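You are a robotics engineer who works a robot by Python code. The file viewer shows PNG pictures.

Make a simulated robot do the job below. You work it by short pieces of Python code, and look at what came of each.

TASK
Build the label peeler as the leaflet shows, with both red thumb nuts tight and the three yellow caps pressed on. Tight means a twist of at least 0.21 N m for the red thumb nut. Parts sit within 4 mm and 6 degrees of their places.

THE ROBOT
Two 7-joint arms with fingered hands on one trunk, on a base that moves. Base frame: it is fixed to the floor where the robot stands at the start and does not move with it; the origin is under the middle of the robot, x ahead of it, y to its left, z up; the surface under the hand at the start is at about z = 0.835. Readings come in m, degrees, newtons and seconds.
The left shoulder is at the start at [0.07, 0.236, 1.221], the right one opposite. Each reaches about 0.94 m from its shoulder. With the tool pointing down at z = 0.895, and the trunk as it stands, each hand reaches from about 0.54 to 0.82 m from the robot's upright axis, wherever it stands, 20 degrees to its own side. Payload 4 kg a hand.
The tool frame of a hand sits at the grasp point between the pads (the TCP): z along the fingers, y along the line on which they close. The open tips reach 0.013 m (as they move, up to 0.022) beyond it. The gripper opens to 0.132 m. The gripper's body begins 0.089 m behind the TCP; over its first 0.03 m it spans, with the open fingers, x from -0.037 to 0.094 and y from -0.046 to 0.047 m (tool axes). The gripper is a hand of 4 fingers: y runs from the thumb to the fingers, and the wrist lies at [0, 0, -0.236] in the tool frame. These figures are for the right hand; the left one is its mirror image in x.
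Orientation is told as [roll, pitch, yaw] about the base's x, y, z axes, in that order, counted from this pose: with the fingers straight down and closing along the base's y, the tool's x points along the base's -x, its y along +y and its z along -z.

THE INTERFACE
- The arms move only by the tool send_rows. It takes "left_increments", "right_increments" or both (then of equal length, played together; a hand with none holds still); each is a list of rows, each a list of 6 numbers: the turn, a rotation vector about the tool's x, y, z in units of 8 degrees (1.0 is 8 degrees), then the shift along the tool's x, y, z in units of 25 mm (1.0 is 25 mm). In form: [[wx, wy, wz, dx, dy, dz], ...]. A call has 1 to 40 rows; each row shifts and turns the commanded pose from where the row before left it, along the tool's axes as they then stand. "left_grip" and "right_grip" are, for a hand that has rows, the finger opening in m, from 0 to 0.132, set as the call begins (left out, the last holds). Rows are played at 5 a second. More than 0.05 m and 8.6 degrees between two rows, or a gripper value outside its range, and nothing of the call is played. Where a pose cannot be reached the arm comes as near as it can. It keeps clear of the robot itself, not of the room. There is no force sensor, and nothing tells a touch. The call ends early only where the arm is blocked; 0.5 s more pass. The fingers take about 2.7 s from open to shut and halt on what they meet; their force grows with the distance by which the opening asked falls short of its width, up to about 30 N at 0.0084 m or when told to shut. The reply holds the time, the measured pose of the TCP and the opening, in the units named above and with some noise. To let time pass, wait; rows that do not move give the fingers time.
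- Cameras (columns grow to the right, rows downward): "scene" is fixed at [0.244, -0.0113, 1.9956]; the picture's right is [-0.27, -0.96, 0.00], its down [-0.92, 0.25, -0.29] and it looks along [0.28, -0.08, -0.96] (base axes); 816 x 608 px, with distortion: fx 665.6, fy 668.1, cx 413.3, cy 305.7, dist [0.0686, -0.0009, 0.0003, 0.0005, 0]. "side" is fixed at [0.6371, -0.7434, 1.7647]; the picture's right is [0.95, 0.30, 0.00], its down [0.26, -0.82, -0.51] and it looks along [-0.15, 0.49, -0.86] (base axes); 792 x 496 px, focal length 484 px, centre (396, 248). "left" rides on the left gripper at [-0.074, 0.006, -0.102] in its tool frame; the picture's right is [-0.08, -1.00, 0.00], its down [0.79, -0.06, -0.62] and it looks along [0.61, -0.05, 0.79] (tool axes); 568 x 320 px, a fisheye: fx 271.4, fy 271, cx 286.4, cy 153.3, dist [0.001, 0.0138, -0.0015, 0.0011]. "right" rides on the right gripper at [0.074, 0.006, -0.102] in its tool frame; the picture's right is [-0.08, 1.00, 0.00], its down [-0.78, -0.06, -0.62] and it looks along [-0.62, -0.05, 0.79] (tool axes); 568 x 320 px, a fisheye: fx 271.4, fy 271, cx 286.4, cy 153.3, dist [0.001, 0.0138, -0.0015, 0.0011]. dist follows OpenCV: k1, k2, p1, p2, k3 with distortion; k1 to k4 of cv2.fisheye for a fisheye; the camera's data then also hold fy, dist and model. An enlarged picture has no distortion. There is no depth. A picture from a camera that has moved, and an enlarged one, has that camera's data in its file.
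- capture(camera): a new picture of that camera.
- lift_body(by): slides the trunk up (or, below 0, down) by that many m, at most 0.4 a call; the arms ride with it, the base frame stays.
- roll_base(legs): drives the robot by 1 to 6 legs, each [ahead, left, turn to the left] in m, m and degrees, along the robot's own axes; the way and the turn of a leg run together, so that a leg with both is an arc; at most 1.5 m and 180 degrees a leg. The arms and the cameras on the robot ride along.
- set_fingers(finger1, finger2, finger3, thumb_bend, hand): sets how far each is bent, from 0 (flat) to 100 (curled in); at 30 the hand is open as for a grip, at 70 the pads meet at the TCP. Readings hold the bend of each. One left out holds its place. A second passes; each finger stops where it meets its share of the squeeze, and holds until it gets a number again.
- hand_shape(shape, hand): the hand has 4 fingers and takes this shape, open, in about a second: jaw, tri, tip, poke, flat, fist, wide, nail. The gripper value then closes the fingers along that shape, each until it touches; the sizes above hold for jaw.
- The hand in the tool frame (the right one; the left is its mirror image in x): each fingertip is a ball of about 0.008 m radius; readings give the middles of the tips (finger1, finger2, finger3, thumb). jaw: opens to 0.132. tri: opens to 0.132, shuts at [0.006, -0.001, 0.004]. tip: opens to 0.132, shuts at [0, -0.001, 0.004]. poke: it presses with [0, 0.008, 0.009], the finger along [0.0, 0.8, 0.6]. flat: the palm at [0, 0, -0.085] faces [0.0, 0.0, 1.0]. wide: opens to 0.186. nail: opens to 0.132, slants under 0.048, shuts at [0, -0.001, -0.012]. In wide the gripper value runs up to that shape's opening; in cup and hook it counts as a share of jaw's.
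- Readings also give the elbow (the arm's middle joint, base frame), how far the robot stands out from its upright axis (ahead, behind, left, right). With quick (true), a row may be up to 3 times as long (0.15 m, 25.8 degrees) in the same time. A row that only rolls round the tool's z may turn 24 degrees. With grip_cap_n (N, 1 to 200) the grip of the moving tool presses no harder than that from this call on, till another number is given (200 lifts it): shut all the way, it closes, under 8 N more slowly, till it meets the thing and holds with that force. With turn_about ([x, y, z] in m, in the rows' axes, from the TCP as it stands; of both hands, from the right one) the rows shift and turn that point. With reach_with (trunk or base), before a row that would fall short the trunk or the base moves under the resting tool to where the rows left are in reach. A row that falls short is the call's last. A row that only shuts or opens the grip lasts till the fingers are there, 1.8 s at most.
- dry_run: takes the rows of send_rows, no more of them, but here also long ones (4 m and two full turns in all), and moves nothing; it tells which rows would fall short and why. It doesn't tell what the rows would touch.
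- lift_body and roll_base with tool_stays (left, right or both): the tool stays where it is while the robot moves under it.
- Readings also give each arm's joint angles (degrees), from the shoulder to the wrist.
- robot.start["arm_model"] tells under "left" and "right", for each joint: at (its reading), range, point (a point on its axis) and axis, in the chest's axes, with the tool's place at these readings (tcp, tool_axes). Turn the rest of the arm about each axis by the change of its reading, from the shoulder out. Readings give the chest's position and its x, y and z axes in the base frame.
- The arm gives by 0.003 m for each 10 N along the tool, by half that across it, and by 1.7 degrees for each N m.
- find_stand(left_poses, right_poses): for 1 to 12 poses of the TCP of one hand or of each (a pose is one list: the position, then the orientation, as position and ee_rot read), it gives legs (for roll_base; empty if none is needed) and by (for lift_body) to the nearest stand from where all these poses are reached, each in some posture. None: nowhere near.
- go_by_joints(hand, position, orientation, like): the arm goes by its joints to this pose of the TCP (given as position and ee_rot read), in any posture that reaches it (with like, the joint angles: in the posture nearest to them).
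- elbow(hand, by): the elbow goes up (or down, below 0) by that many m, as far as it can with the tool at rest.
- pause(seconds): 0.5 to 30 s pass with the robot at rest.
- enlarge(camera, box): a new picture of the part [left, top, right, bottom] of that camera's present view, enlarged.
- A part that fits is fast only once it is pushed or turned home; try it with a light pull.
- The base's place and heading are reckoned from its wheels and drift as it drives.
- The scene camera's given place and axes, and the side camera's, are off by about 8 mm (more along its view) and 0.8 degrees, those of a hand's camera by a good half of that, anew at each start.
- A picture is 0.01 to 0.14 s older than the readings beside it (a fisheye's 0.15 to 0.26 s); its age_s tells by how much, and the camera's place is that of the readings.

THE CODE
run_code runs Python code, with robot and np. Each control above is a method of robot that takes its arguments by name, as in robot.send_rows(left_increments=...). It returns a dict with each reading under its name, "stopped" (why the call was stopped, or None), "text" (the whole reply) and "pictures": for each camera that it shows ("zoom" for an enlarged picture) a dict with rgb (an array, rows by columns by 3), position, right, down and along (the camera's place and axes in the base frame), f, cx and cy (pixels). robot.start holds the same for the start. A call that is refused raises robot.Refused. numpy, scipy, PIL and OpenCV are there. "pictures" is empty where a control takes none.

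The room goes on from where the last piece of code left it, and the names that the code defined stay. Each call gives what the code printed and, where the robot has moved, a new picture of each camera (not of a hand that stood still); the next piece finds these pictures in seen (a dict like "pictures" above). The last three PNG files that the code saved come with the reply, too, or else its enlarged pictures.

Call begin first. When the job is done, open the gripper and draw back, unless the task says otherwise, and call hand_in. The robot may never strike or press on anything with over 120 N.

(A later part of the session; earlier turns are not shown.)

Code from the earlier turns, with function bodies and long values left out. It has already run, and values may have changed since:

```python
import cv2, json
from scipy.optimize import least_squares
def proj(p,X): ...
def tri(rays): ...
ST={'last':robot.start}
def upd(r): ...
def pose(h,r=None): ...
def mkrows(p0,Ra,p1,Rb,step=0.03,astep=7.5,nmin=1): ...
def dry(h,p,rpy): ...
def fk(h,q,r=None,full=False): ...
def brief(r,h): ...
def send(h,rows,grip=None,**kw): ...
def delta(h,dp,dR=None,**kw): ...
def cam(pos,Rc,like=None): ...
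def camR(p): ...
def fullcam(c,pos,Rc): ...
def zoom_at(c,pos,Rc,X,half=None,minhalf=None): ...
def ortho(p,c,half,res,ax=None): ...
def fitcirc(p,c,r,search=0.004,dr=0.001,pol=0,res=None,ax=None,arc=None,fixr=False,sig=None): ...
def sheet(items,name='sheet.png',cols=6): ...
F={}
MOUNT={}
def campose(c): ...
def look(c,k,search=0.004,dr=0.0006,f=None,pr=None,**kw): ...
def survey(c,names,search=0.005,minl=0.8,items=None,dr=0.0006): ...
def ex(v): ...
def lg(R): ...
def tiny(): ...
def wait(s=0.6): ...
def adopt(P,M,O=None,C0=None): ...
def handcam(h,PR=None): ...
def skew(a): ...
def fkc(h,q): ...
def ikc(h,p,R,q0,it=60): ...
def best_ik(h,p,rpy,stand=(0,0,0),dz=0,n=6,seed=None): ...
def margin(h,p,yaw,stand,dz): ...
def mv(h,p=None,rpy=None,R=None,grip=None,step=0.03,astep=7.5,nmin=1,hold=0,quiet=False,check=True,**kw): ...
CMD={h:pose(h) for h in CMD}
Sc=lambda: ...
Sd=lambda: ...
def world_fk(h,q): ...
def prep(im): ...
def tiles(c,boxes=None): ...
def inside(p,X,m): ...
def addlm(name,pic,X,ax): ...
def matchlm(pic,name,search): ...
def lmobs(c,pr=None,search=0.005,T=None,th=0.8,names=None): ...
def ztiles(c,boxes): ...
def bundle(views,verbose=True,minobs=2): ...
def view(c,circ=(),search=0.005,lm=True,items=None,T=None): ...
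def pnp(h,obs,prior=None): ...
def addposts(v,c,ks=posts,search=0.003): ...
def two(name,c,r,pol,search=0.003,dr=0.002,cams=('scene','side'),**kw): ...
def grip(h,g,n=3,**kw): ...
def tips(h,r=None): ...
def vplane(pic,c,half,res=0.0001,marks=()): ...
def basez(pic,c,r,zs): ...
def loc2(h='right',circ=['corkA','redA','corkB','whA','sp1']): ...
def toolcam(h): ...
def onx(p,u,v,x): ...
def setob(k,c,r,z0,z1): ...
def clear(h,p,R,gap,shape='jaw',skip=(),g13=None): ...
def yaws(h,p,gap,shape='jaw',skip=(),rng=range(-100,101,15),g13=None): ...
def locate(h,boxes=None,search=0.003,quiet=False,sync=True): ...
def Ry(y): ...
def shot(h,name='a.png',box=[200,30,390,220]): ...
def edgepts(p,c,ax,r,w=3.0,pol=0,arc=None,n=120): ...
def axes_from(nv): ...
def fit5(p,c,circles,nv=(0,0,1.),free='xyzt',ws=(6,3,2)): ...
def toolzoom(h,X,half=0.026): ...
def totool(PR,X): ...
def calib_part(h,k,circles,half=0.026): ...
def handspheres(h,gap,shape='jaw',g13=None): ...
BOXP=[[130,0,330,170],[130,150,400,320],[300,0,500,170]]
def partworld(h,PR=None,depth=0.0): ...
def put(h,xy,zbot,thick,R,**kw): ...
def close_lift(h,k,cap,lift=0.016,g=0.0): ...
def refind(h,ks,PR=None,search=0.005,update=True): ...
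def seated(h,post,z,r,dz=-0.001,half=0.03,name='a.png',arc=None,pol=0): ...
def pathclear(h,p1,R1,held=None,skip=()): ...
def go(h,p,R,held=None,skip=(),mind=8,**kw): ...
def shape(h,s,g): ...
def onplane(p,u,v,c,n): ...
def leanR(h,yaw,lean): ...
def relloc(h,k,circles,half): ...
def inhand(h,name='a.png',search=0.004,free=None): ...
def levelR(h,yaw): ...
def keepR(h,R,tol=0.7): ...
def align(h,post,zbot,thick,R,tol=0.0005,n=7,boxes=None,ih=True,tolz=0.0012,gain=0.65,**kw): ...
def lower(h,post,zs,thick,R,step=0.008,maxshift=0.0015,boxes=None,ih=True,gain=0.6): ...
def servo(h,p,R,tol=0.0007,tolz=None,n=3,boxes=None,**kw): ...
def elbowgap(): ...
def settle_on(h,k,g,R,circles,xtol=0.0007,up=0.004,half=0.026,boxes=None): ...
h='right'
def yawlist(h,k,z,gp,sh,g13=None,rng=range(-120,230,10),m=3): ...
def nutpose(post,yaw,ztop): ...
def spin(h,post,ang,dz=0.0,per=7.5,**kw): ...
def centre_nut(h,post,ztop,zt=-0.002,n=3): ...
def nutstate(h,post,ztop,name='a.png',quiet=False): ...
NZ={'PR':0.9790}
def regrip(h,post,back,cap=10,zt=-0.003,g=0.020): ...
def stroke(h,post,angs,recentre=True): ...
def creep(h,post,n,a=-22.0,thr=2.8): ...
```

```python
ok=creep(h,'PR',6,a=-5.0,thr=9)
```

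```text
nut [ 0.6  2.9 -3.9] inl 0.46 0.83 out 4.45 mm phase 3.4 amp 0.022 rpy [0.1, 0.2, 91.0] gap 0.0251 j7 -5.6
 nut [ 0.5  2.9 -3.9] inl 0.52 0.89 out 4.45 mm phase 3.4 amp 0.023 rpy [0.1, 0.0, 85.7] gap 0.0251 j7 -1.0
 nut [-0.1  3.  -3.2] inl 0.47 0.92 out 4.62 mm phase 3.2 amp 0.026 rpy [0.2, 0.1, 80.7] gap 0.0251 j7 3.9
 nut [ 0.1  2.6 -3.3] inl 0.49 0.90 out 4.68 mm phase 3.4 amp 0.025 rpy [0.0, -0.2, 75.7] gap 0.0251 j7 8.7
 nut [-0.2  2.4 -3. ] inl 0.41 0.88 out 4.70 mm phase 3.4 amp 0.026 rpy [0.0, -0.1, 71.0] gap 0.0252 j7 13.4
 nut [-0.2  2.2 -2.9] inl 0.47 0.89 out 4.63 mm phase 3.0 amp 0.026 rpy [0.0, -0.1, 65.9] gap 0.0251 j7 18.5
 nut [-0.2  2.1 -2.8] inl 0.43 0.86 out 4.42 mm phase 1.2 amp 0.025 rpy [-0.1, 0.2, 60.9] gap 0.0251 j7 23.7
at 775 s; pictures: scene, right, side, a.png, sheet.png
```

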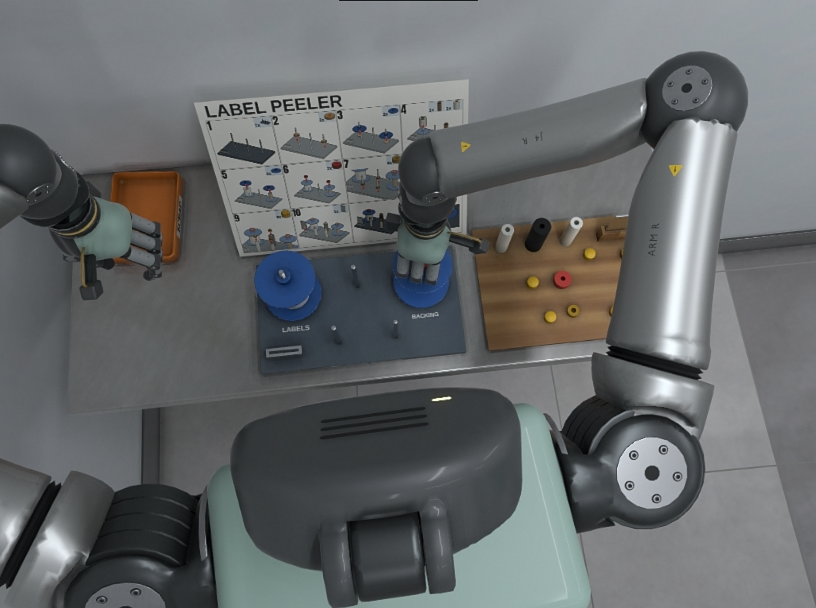

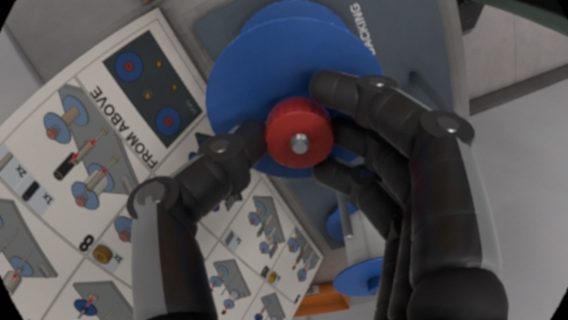

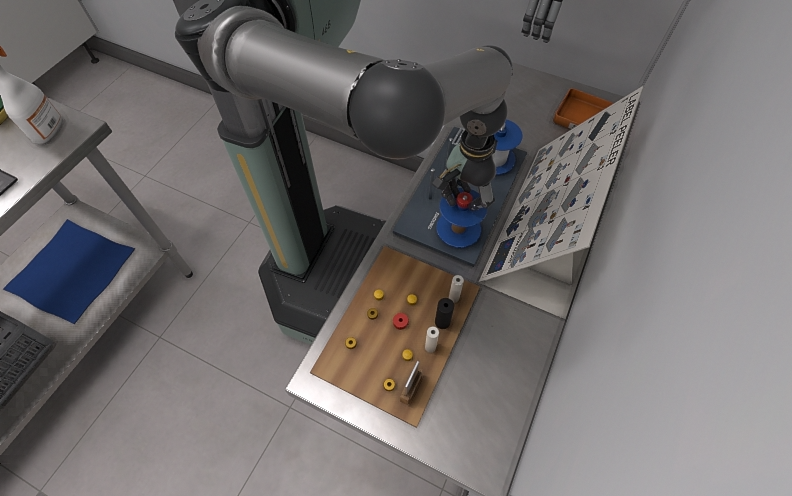

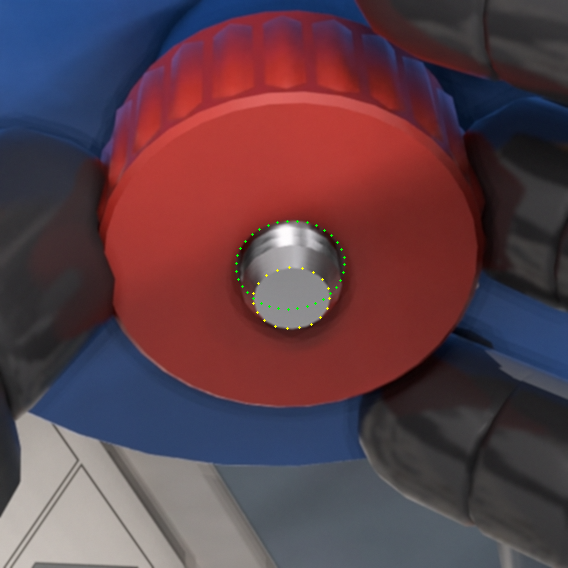

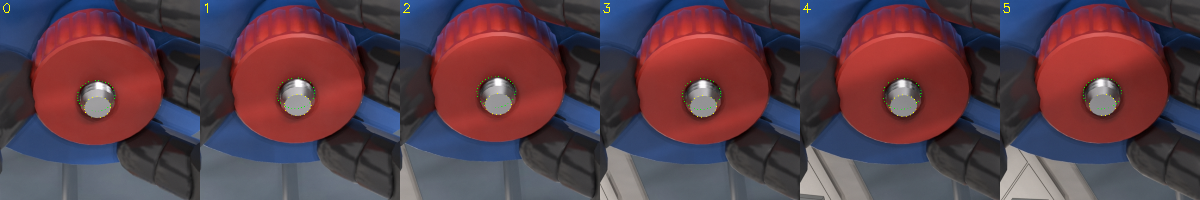

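```python
def platecheck():
    o=[]
    for k in('P1','PL'):
        f=look('scene',k,0.004,0.0002);o.append((k,((f['c']-F[k]['c'])[:2]*1000).round(2).tolist(),round(f['inl'],2)))
    print(' plate',o)
ok=creep(h,'PR',4,a=-5.0,thr=9);tips(h);platecheck();tiny()
```

```text
nut [-0.2  2.1 -2.8] inl 0.44 0.89 out 4.42 mm phase 1.1 amp 0.025 rpy [-0.1, 0.2, 60.9] gap 0.0251 j7 23.7
 nut [ 0.2  2.  -3.6] inl 0.41 0.89 out 4.36 mm phase 1.8 amp 0.024 rpy [0.0, 0.2, 55.7] gap 0.0251 j7 28.7
 nut [ 0.2  2.  -3.8] inl 0.44 0.89 out 4.36 mm phase 1.6 amp 0.023 rpy [0.0, -0.2, 50.8] gap 0.0251 j7 33.4
 nut [ 0.   2.  -3.6] inl 0.45 0.88 out 4.37 mm phase 1.0 amp 0.023 rpy [-0.2, -0.1, 45.7] gap 0.0251 j7 38.5
 nut [-0.   2.3 -3.4] inl 0.56 0.88 out 4.45 mm phase -0.1 amp 0.027 rpy [-0.2, 0.2, 40.9] gap 0.0251 j7 42.8
jaw gap 0.0251 bend [66.0, 61.0, 66.0, 63.0] [[22.8, 16.3, 3.6], [-0.4, 22.7, 4.7], [-23.2, 15.6, 3.0], [0.3, -20.3, 3.8]]
 plate [('P1', [-0.07, -0.11], 0.9), ('PL', [0.08, -0.07], 0.88)]
at 780 s; pictures: scene, right, side, a.png, sheet.png, t.png
```

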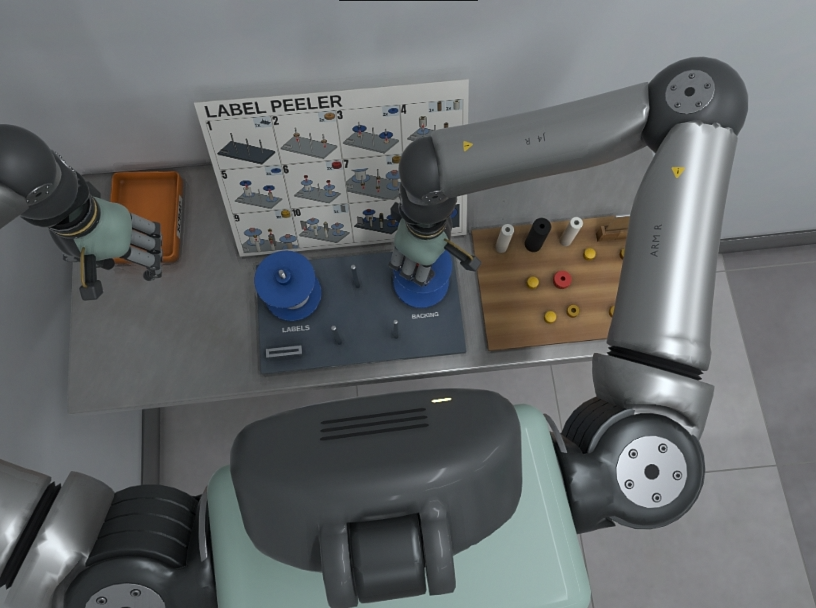

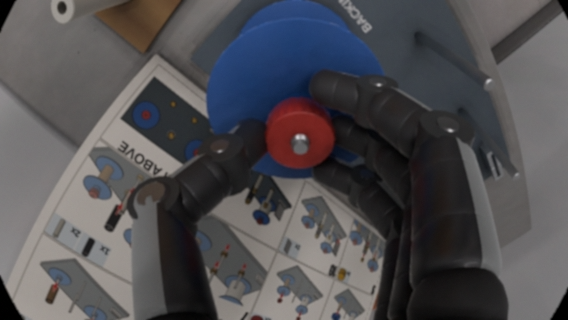

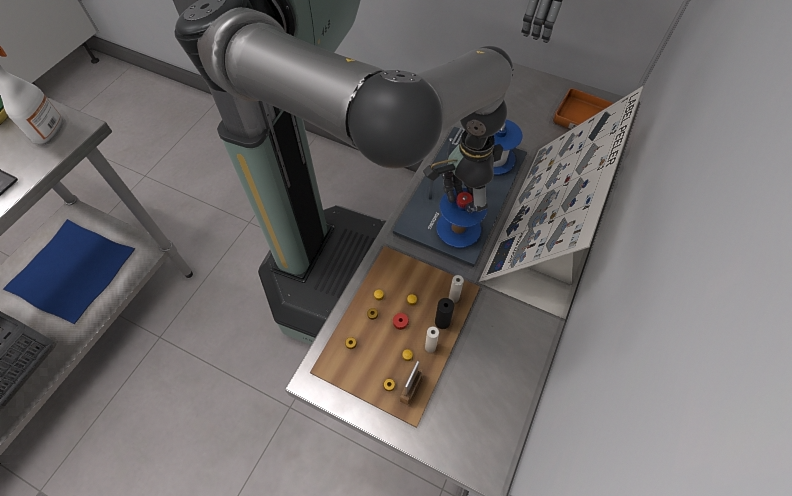

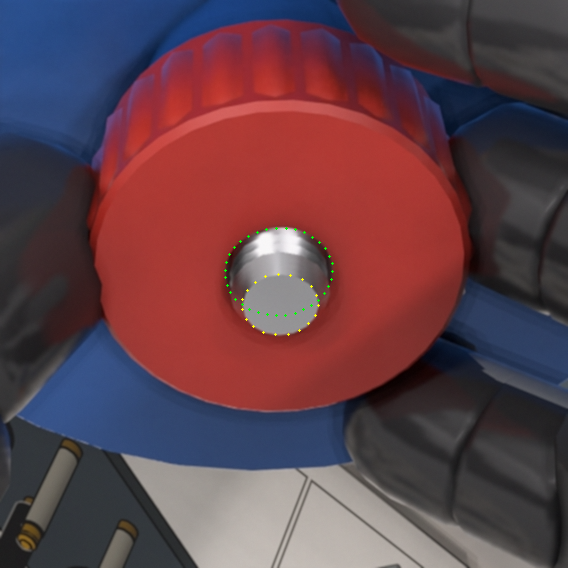

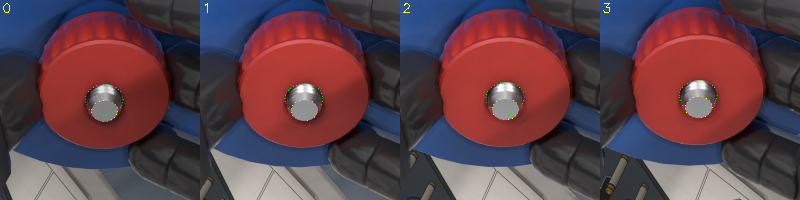

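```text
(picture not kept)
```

```python
ok=creep(h,'PR',9,a=-11.0,thr=2.6);platecheck()
```

```text
nut [-0.   2.3 -3.4] inl 0.56 0.89 out 4.44 mm phase -0.1 amp 0.027 rpy [-0.2, 0.2, 40.9] gap 0.0251 j7 42.8
 nut [-0.   2.1 -3.7] inl 0.48 0.88 out 4.45 mm phase -1.0 amp 0.030 rpy [-0.1, 0.2, 29.9] gap 0.0251 j7 54.0
 nut [ 0.5  2.  -3.7] inl 0.35 0.89 out 5.10 mm phase -3.7 amp 0.038 rpy [0.0, 0.2, 18.8] gap 0.0246 j7 64.9
SLIP -2.699248506990198
 plate [('P1', [-0.08, -0.11], 0.86), ('PL', [0.07, -0.07], 0.88)]
at 782 s; pictures: scene, right, side, a.png, sheet.png
```

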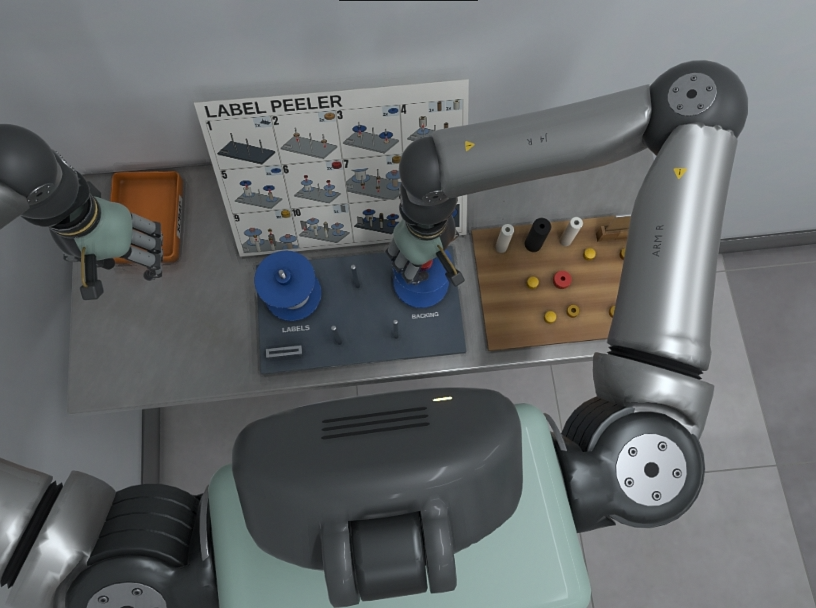

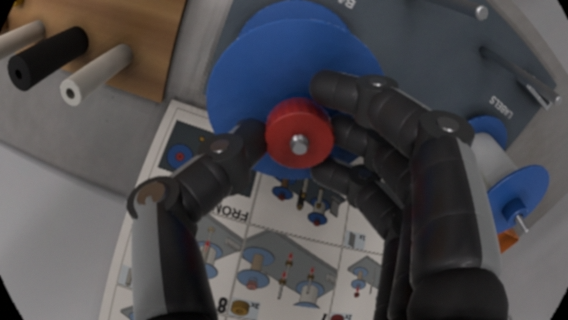

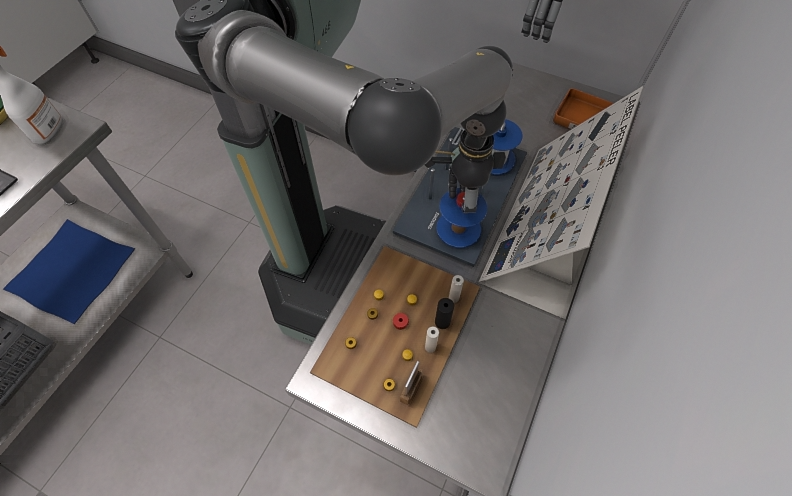

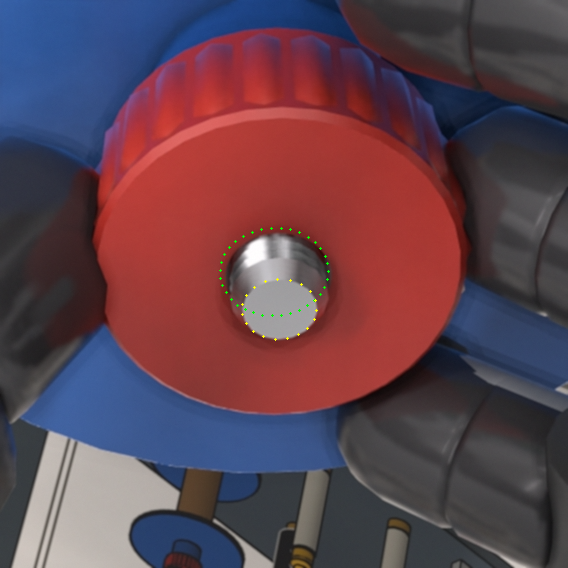

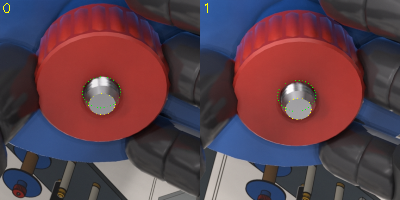

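```python
ok=creep(h,'PR',6,a=-5.0,thr=9);tips(h);platecheck();tiny()
```

```text
nut [ 0.5  2.  -4. ] inl 0.42 0.89 out 4.86 mm phase -3.6 amp 0.038 rpy [0.0, 0.2, 18.8] gap 0.0246 j7 64.9
 nut [ 0.4  2.  -4. ] inl 0.49 0.89 out 4.95 mm phase -3.5 amp 0.041 rpy [-0.3, 0.1, 13.7] gap 0.0246 j7 70.1
 nut [-0.8  2.  -2.7] inl 0.53 0.86 out 4.55 mm phase -6.0 amp 0.044 rpy [-0.2, 0.1, 9.0] gap 0.0246 j7 74.6
 nut [-1.   2.  -3.1] inl 0.47 0.85 out 4.58 mm phase -4.1 amp 0.049 rpy [-0.2, 0.0, 3.7] gap 0.0246 j7 79.9
 nut [-1.1  2.2 -2.6] inl 0.56 0.86 out 4.58 mm phase -6.2 amp 0.050 rpy [-0.2, 0.1, -1.3] gap 0.0246 j7 84.9
 nut [-1.2  2.2 -3. ] inl 0.53 0.86 out 4.64 mm phase -5.3 amp 0.054 rpy [-0.3, 0.1, -6.4] gap 0.0246 j7 89.9
 nut [-1.1  2.3 -3.1] inl 0.50 0.89 out 4.65 mm phase -5.6 amp 0.055 rpy [0.0, 0.1, -11.1] gap 0.0245 j7 94.3
jaw gap 0.0245 bend [66.0, 61.0, 67.0, 63.0] [[22.8, 16.3, 3.6], [0.3, 24.1, 5.9], [-22.9, 15.3, 2.1], [0.3, -20.3, 3.8]]
 plate [('P1', [-0.08, -0.1], 0.82), ('PL', [0.07, -0.07], 0.86)]
at 789 s; pictures: scene, right, side, a.png, sheet.png, t.png
```

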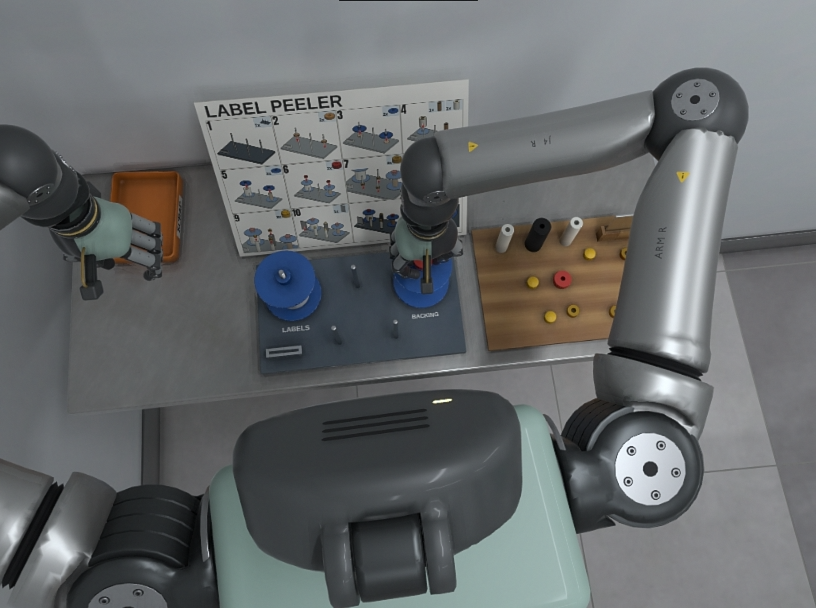

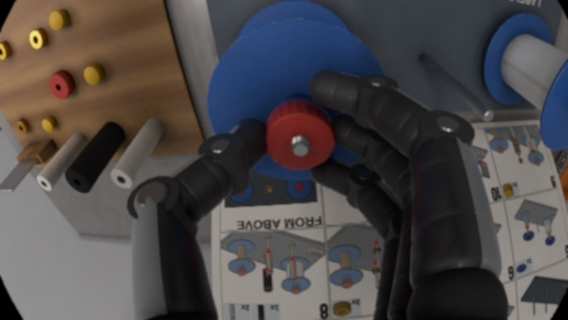

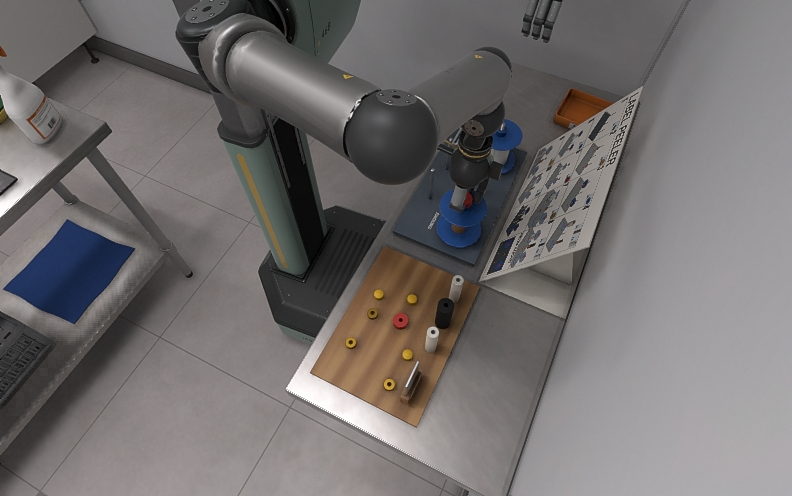

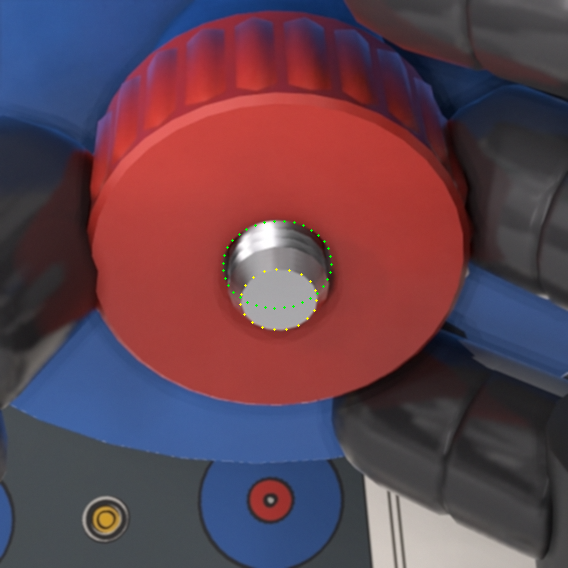

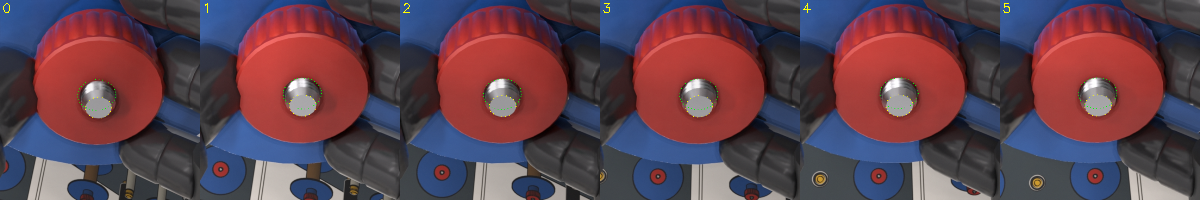

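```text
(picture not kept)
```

```python
ok=creep(h,'PR',3,a=-18.0,thr=2.6)
if ok:
    regrip(h,'PR',140)
    ok=creep(h,'PR',7,a=-19.0,thr=3.3)
platecheck()
```

```text
nut [-1.1  2.3 -3.1] inl 0.46 0.89 out 4.65 mm phase -5.5 amp 0.055 rpy [0.0, 0.1, -11.1] gap 0.0245 j7 94.3
 nut [-0.5  2.1 -4. ] inl 0.47 0.86 out 4.57 mm phase -6.2 amp 0.059 rpy [-0.4, 0.4, -29.3] gap 0.0246 j7 112.1
 nut [-0.8  2.5 -3.5] inl 0.51 0.92 out 4.66 mm phase 4.4 amp 0.064 rpy [-0.3, 0.3, -46.8] gap 0.0245 j7 129.5
SLIP -4.424796938154238
 plate [('P1', [-0.08, -0.1], 0.88), ('PL', [0.08, -0.07], 0.86)]
at 793 s; pictures: scene, right, side, a.png, sheet.png
```

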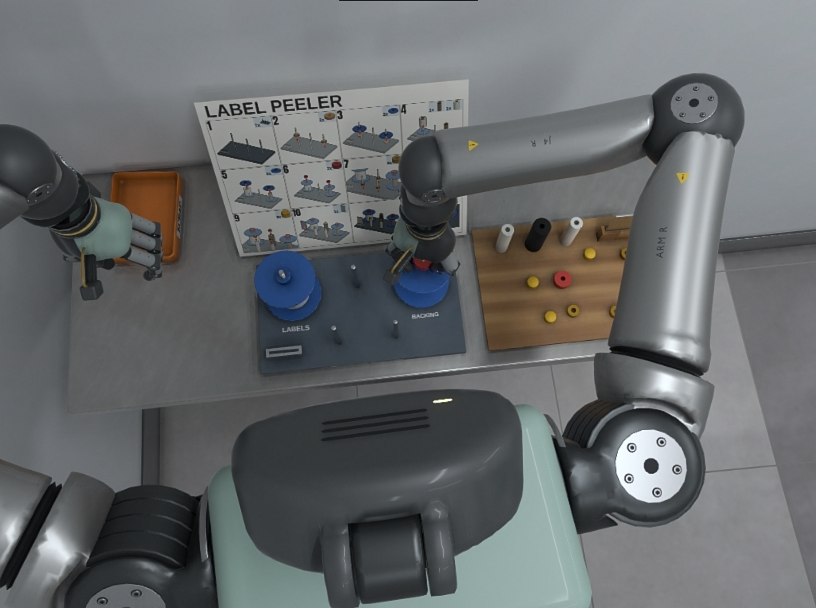

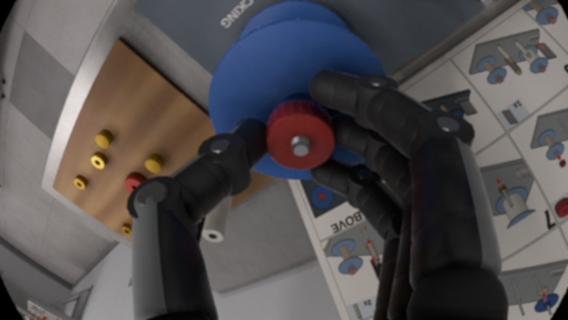

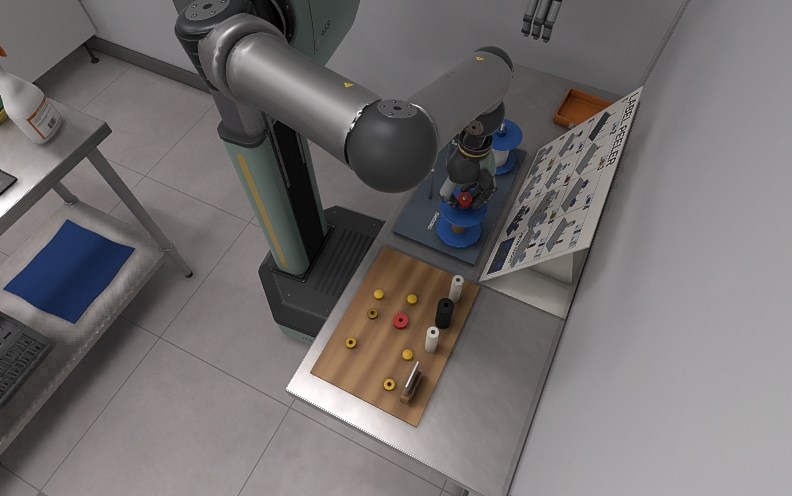

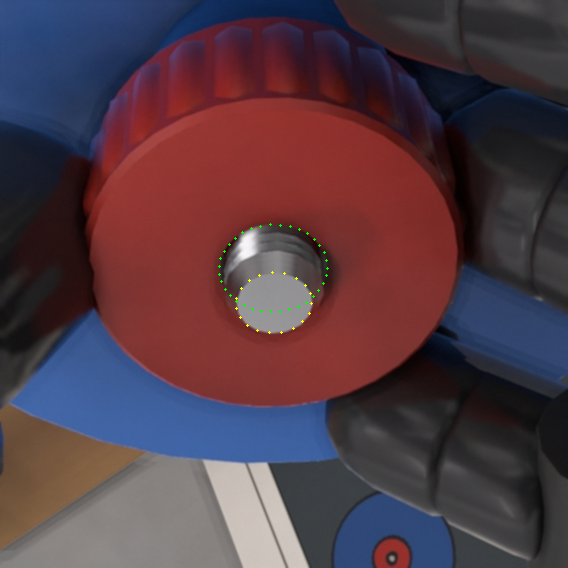

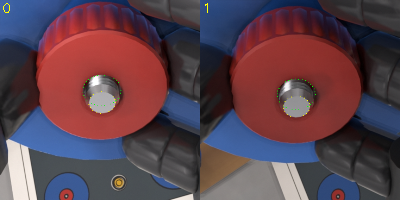

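```python
def allobs(h,boxes):
    pos,Rc=campose(h);T=tiles(h,boxes);return lmobs(h,search=0.004,T=T,th=0.85)
def pnp0(h,obs,PR0):
    p0,Rr=PR0;t,Mm=MOUNT[h];ks=list(obs);X=np.array([F[k]['c'] for k in ks]);d=np.array([obs[k]['d'] for k in ks])
    def rs(y):
        p=p0+y[:3];R=ex(y[3:])@Rr;v=(X-(p+R@t))@(R@Mm);v/=np.linalg.norm(v,axis=1)[:,None]
        return np.r_[y[:3]/0.003,y[3:]/np.radians(2),(np.cross(v,d)/0.0003).ravel()]
    so=least_squares(rs,np.zeros(6),x_scale=1e-3);sd=np.sqrt(np.diag(np.linalg.inv(so.jac.T@so.jac)));return so.x,sd
BOXT=[[130,150,400,320],[20,100,220,320],[360,60,560,300],[150,0,400,150]]
def springback(h,boxes=None):
    PR0=pose(h);y0=ST['last'][h+'_ee_rot'];q0=ST['last'][h+'_joint angles'][6];a=allobs(h,boxes or BOXT)
    grip(h,0.048,1);wait(1.2);b=allobs(h,boxes or BOXT);ks=[k for k in a if k in b]
    xa,sd=pnp0(h,{k:a[k] for k in ks},PR0);xb,_=pnp0(h,{k:b[k] for k in ks},PR0);d=xb-xa
    print('springback n=%d'%len(ks),'dp',(d[:3]*1000).round(2),'drot',np.degrees(d[3:]).round(3),'sd',np.degrees(sd[5]).round(3),'=> %.2f N m'%(-np.degrees(d[5])/1.7),'readings',y0,ST['last'][h+'_ee_rot'],q0,ST['last'][h+'_joint angles'][6])
    return -np.degrees(d[5])/1.7
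springback(h);s=nutstate(h,'PR',NZ['PR']);tiny()
```

```text
springback n=8 dp [0.48 0.87 0.32] drot [-0.031  0.014 -0.195] sd 0.02 => 0.11 N m readings [-0.3, 0.3, -46.8] [-0.4, 0.1, -47.2] 129.5 129.7
 nut [-1.1  1.5 -3.2] inl 0.53 0.89 out 4.59 mm phase 4.5 amp 0.049 rpy [-0.4, 0.1, -47.2] gap 0.0485 j7 129.7
at 795 s; pictures: scene, right, side, a.png, t.png
```

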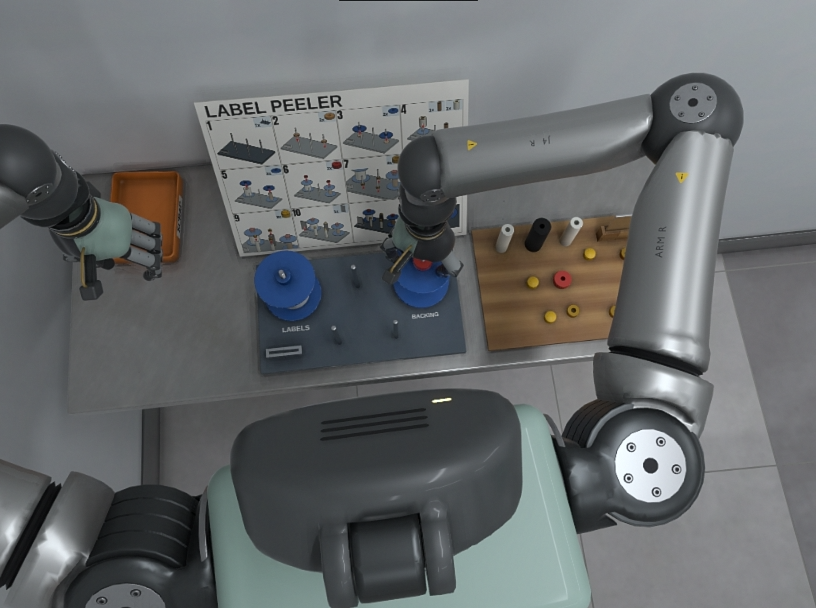

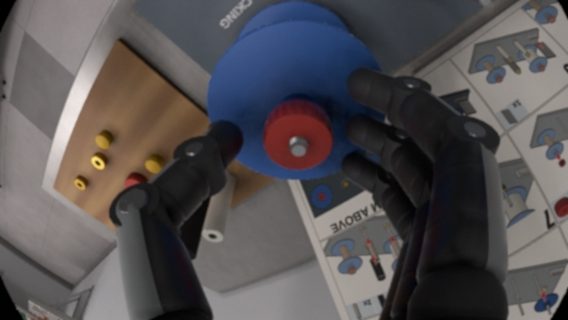

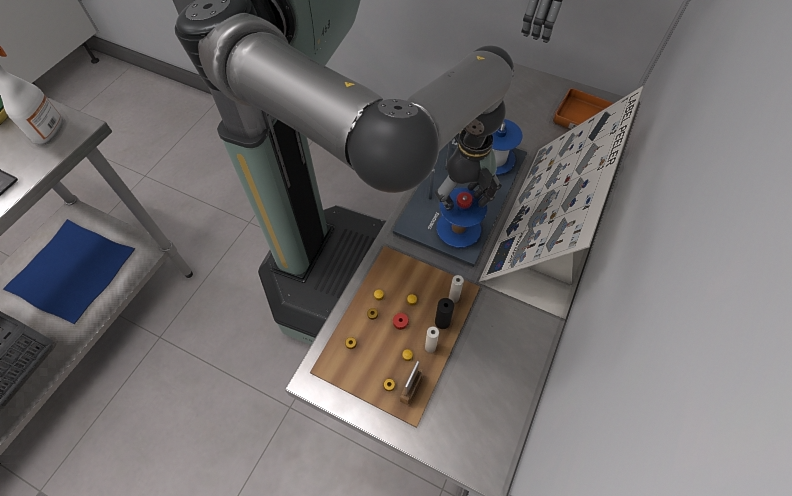

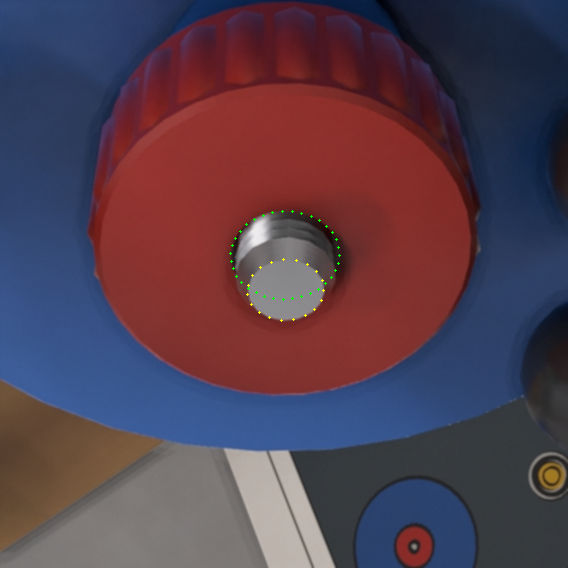

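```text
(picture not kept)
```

```python
regrip(h,'PR',85,cap=22,g=0.012,zt=-0.0025);tips(h)
ok=creep(h,'PR',7,a=-5.0,thr=9);tips(h);platecheck()
springback(h);s=nutstate(h,'PR',NZ['PR']);tiny()
```

```text
nut [-0.2  1.6 -1.5] inl 0.35 0.89 out 4.52 mm phase 0.7 amp 0.022 rpy [-0.1, -0.2, 37.6] gap 0.0485 j7 46.4
 nut [-0.4  2.5 -0.9] inl 0.55 0.88 out 4.68 mm phase 0.5 amp 0.023 rpy [-0.1, -0.2, 37.6] gap 0.0485 j7 46.2
 nut [-0.4  2.2 -1.8] inl 0.57 0.90 out 4.71 mm phase 0.5 amp 0.024 rpy [-0.1, -0.2, 37.6] gap 0.0485 j7 46.2
jaw gap 0.0182 bend [72.0, 59.0, 72.0, 64.0] [[24.0, 4.6, 1.5], [-0.1, 25.1, 6.1], [-23.4, 3.9, 1.5], [0.1, -18.5, 3.0]]
 nut [ 0.1  4.  -2.8] inl 0.42 0.89 out 4.59 mm phase -3.5 amp 0.027 rpy [0.0, -0.2, 37.6] gap 0.0182 j7 45.9
 nut [ 0.5  4.3 -3. ] inl 0.43 0.90 out 4.66 mm phase -7.0 amp 0.033 rpy [0.4, -0.1, 32.9] gap 0.0177 j7 50.1
 nut [ 0.8  4.4 -3.5] inl 0.41 0.89 out 4.52 mm phase 3.3 amp 0.025 rpy [0.2, -0.2, 27.8] gap 0.0173 j7 55.3
 nut [ 0.4  3.9 -3. ] inl 0.40 0.89 out 4.67 mm phase 0.4 amp 0.019 rpy [0.2, 0.0, 22.9] gap 0.017 j7 60.1
 nut [ 0.3  3.9 -2.5] inl 0.49 0.90 out 5.21 mm phase 1.3 amp 0.032 rpy [0.2, -0.1, 18.1] gap 0.017 j7 64.8
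 nut [-0.5  3.9 -1.3] inl 0.44 0.89 out 5.39 mm phase 1.3 amp 0.035 rpy [0.1, 0.0, 13.0] gap 0.017 j7 69.8
 nut [-0.3  4.  -1.9] inl 0.45 0.89 out 4.85 mm phase 1.1 amp 0.038 rpy [0.0, -0.3, 8.1] gap 0.017 j7 75.0
 nut [-0.2  3.9 -2. ] inl 0.48 0.89 out 4.84 mm phase -1.0 amp 0.033 rpy [0.0, -0.1, 2.9] gap 0.0165 j7 79.8
jaw gap 0.0165 bend [72.0, 60.0, 72.0, 65.0] [[22.8, 5.7, 1.4], [0.8, 24.4, 6.3], [-23.0, 3.5, 0.7], [0.0, -18.3, 2.4]]
 plate [('P1', [-0.09, -0.1], 0.89), ('PL', [0.05, -0.05], 0.88)]
springback n=8 dp [ 0.1   1.   -0.23] drot [-0.049 -0.041 -0.231] sd 0.035 => 0.14 N m readings [0.0, -0.1, 2.9] [0.1, -0.1, 2.7] 79.8 80.2
 nut [ 1.   2.8 -3.7] inl 0.37 0.83 out 4.61 mm phase 1.7 amp 0.034 rpy [0.1, -0.1, 2.7] gap 0.0471 j7 80.2
at 818 s; pictures: scene, right, side, sheet.png, a.png, t.png
```

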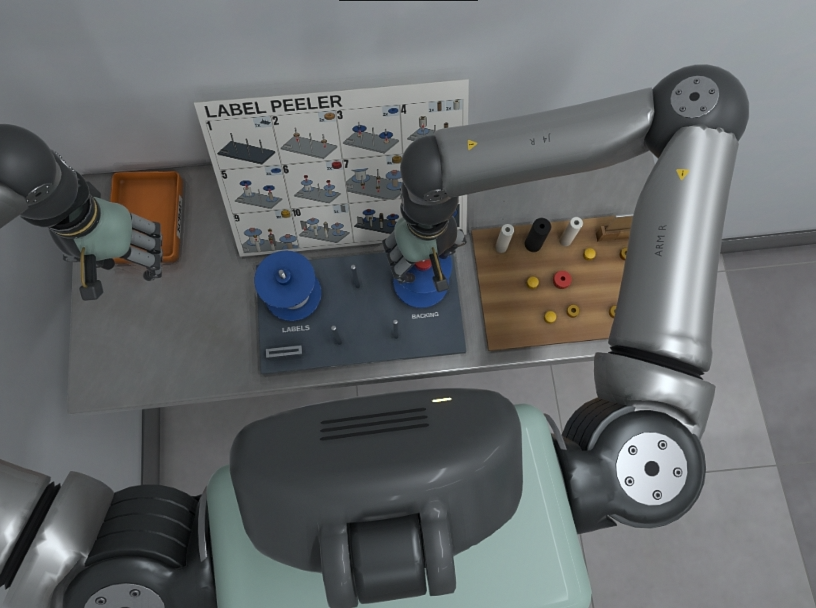

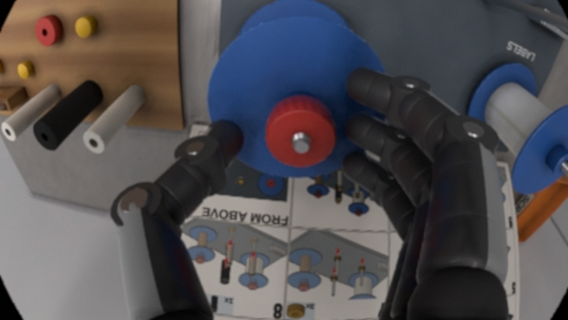

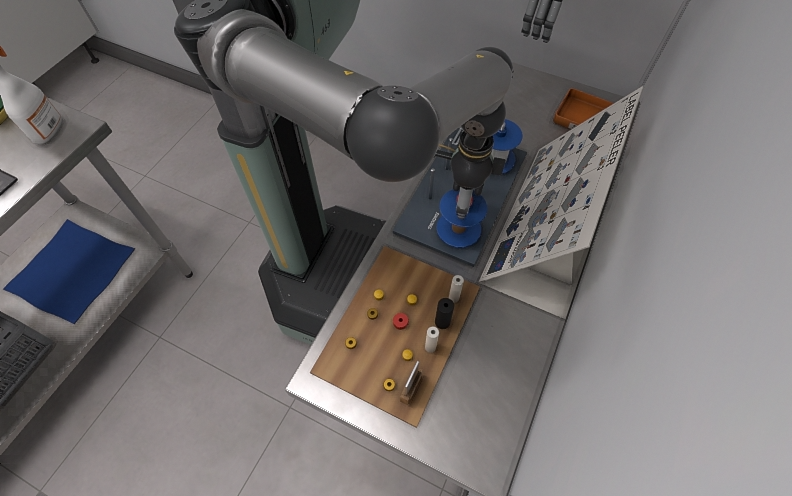

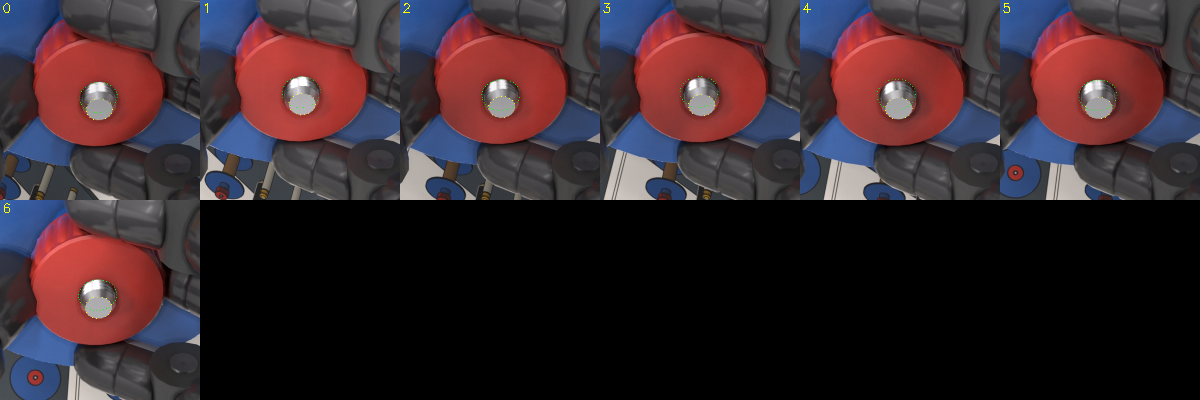

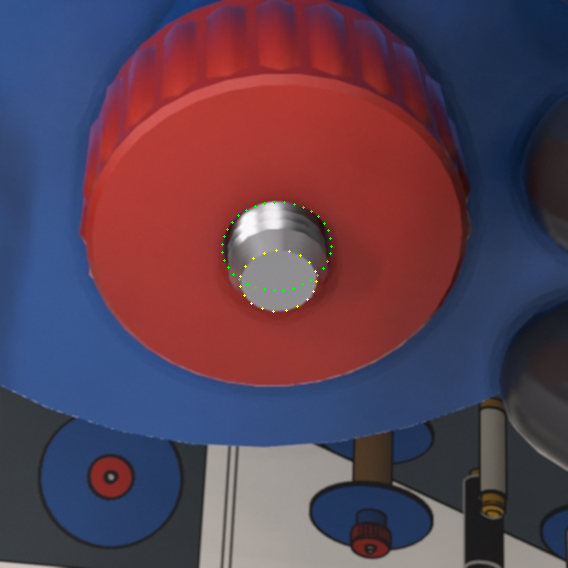

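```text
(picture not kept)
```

```python
mv(h,CMD[h][0]+[0,0,0.03],step=0.01,quiet=True)
shape(h,'tip',0.046);locate(h,BOXP)
NOFF=np.array([0,-0.0007,0]);NZ['PR']=F['PR']['c'][2]-0.0047
p,R=nutpose('PR',30,NZ['PR']);print(clear(h,p,R,0.046,'tip',['PR','hubR','dR2']),clear(h,*nutpose('PR',0,NZ['PR']),0.046,'tip',['PR','hubR','dR2']))
mv(h,p+[0,0,0.02],R=R,quiet=True);wait();locate(h,BOXP)
servo(h,p,R,boxes=BOXP,step=0.008,tolz=0.001)
s=nutstate(h,'PR',NZ['PR'])
grip(h,0.015,1,grip_cap_n=20);wait(1);tips(h)
ok=creep(h,'PR',6,a=-5.0,thr=9);tips(h);platecheck()
springback(h);s=nutstate(h,'PR',NZ['PR']);tiny()
```

```text
loc right 15 [ 0.5993 -0.1424  1.0012] [ 0.   -0.17  2.71] -cmd [-0.  -0.6  0.3] -meas [-0.1  0.3 -0.3] sd [0.13 0.11 0.12]
(np.float64(17.1), 'P2') (np.float64(20.6), 'core')
 loc right 22 [ 0.6003 -0.1382  0.9921] [ 0.23  0.03 29.97] -cmd [ 1.   0.8 -0.2] -meas [-0.3 -1.1 -0.1] sd [0.11 0.08 0.11]
 loc right 21 [ 0.6    -0.1395  0.9732] [ 0.24  0.01 29.93] -cmd [ 0.7 -0.5  0.9] -meas [-0.9 -1.7 -0.1] sd [0.1  0.07 0.1 ]
 loc right 20 [ 0.5989 -0.1393  0.9729] [ 0.23  0.01 29.93] -cmd [-0.6 -0.2  0.2] -meas [ 0.6 -0.1 -0. ] sd [0.1  0.07 0.11]
 nut [-0.4 -0.4 -1.4] inl 0.68 0.88 out 4.75 mm phase -0.1 amp 0.023 rpy [0.2, 0.0, 29.8] gap 0.0464 j7 53.8
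tip gap 0.0265 bend [26.0, 63.0, 26.0, 62.0] [[23.1, 78.1, 3.7], [-0.7, 18.8, 4.9], [-23.1, 77.5, 2.7], [-0.6, -21.9, 2.7]]
 nut [-0.8 -0.7 -1.4] inl 0.69 0.88 out 4.75 mm phase -0.2 amp 0.023 rpy [0.2, 0.0, 29.8] gap 0.0265 j7 53.8
 nut [-1.  -0.9 -1.4] inl 0.72 0.86 out 4.77 mm phase -4.7 amp 0.023 rpy [0.1, 0.1, 25.3] gap 0.0265 j7 58.7
 nut [-1.5 -0.9 -1.4] inl 0.63 0.88 out 4.77 mm phase 6.2 amp 0.025 rpy [0.2, 0.1, 20.7] gap 0.0266 j7 63.1
 nut [-3.  -0.7 -2.6] inl 0.47 0.88 out 4.60 mm phase 0.9 amp 0.025 rpy [0.4, -0.1, 14.8] gap 0.0261 j7 68.7
 nut [-4.2 -0.8 -2.6] inl 0.55 0.90 out 4.64 mm phase -4.2 amp 0.028 rpy [0.3, 0.0, 10.3] gap 0.0261 j7 73.6
 nut [-4.7 -1.  -2.6] inl 0.56 0.85 out 4.62 mm phase 6.5 amp 0.029 rpy [0.0, 0.3, 5.6] gap 0.026 j7 78.3
 nut [-6.1 -1.  -1.5] inl 0.68 0.85 out 4.78 mm phase 2.3 amp 0.033 rpy [0.0, 0.3, 0.6] gap 0.026 j7 83.2
tip gap 0.026 bend [26.0, 64.0, 27.0, 62.0] [[23.1, 78.1, 3.7], [-0.7, 18.8, 4.9], [-22.7, 76.9, 3.9], [-0.6, -21.9, 2.7]]
 plate [('P1', [-0.08, -0.09], 0.82), ('PL', [0.05, -0.04], 0.86)]
springback n=11 dp [4.93 0.5  0.4 ] drot [-0.007 -0.474 -0.681] sd 0.025 => 0.40 N m readings [0.0, 0.3, 0.6] [0.0, -0.3, 0.0] 83.2 83.8
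 nut [-1.2 -1.4 -0.9] inl 0.65 0.83 out 4.88 mm phase 1.4 amp 0.034 rpy [0.0, -0.3, 0.0] gap 0.0472 j7 83.8
at 840 s; pictures: scene, right, side, sheet.png, a.png, t.png
```

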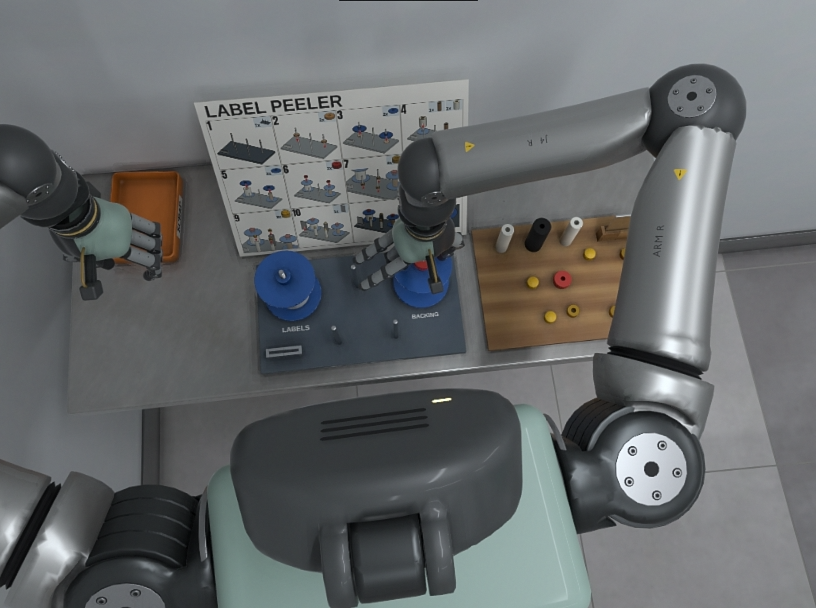

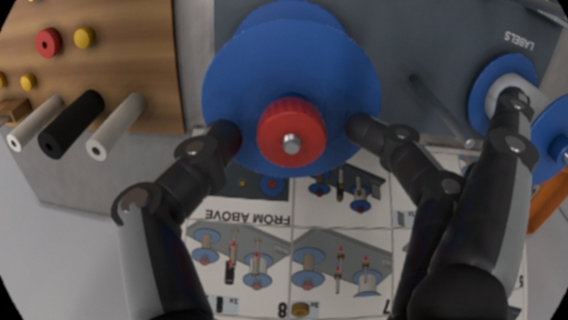

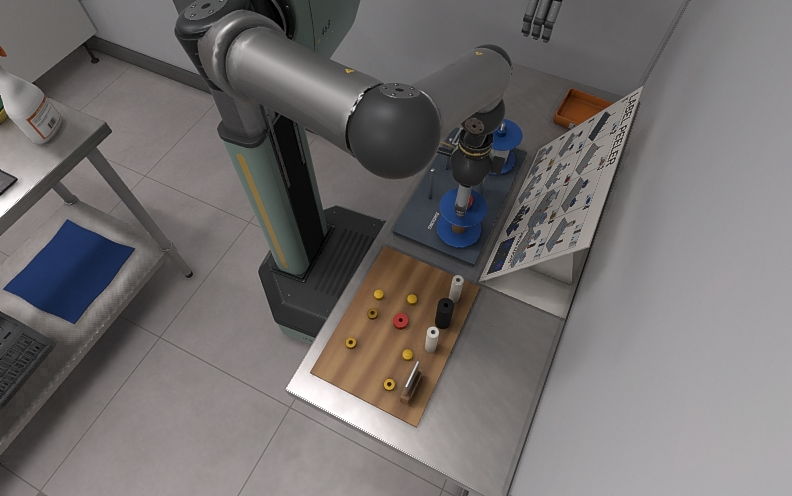

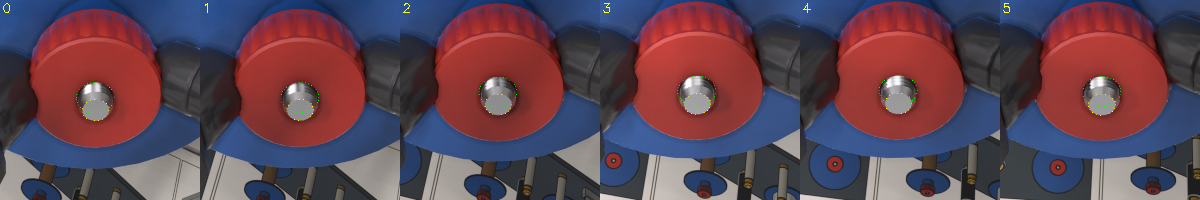

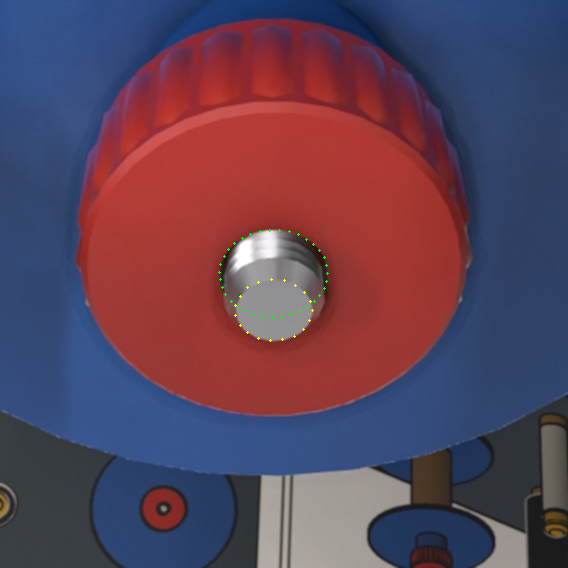

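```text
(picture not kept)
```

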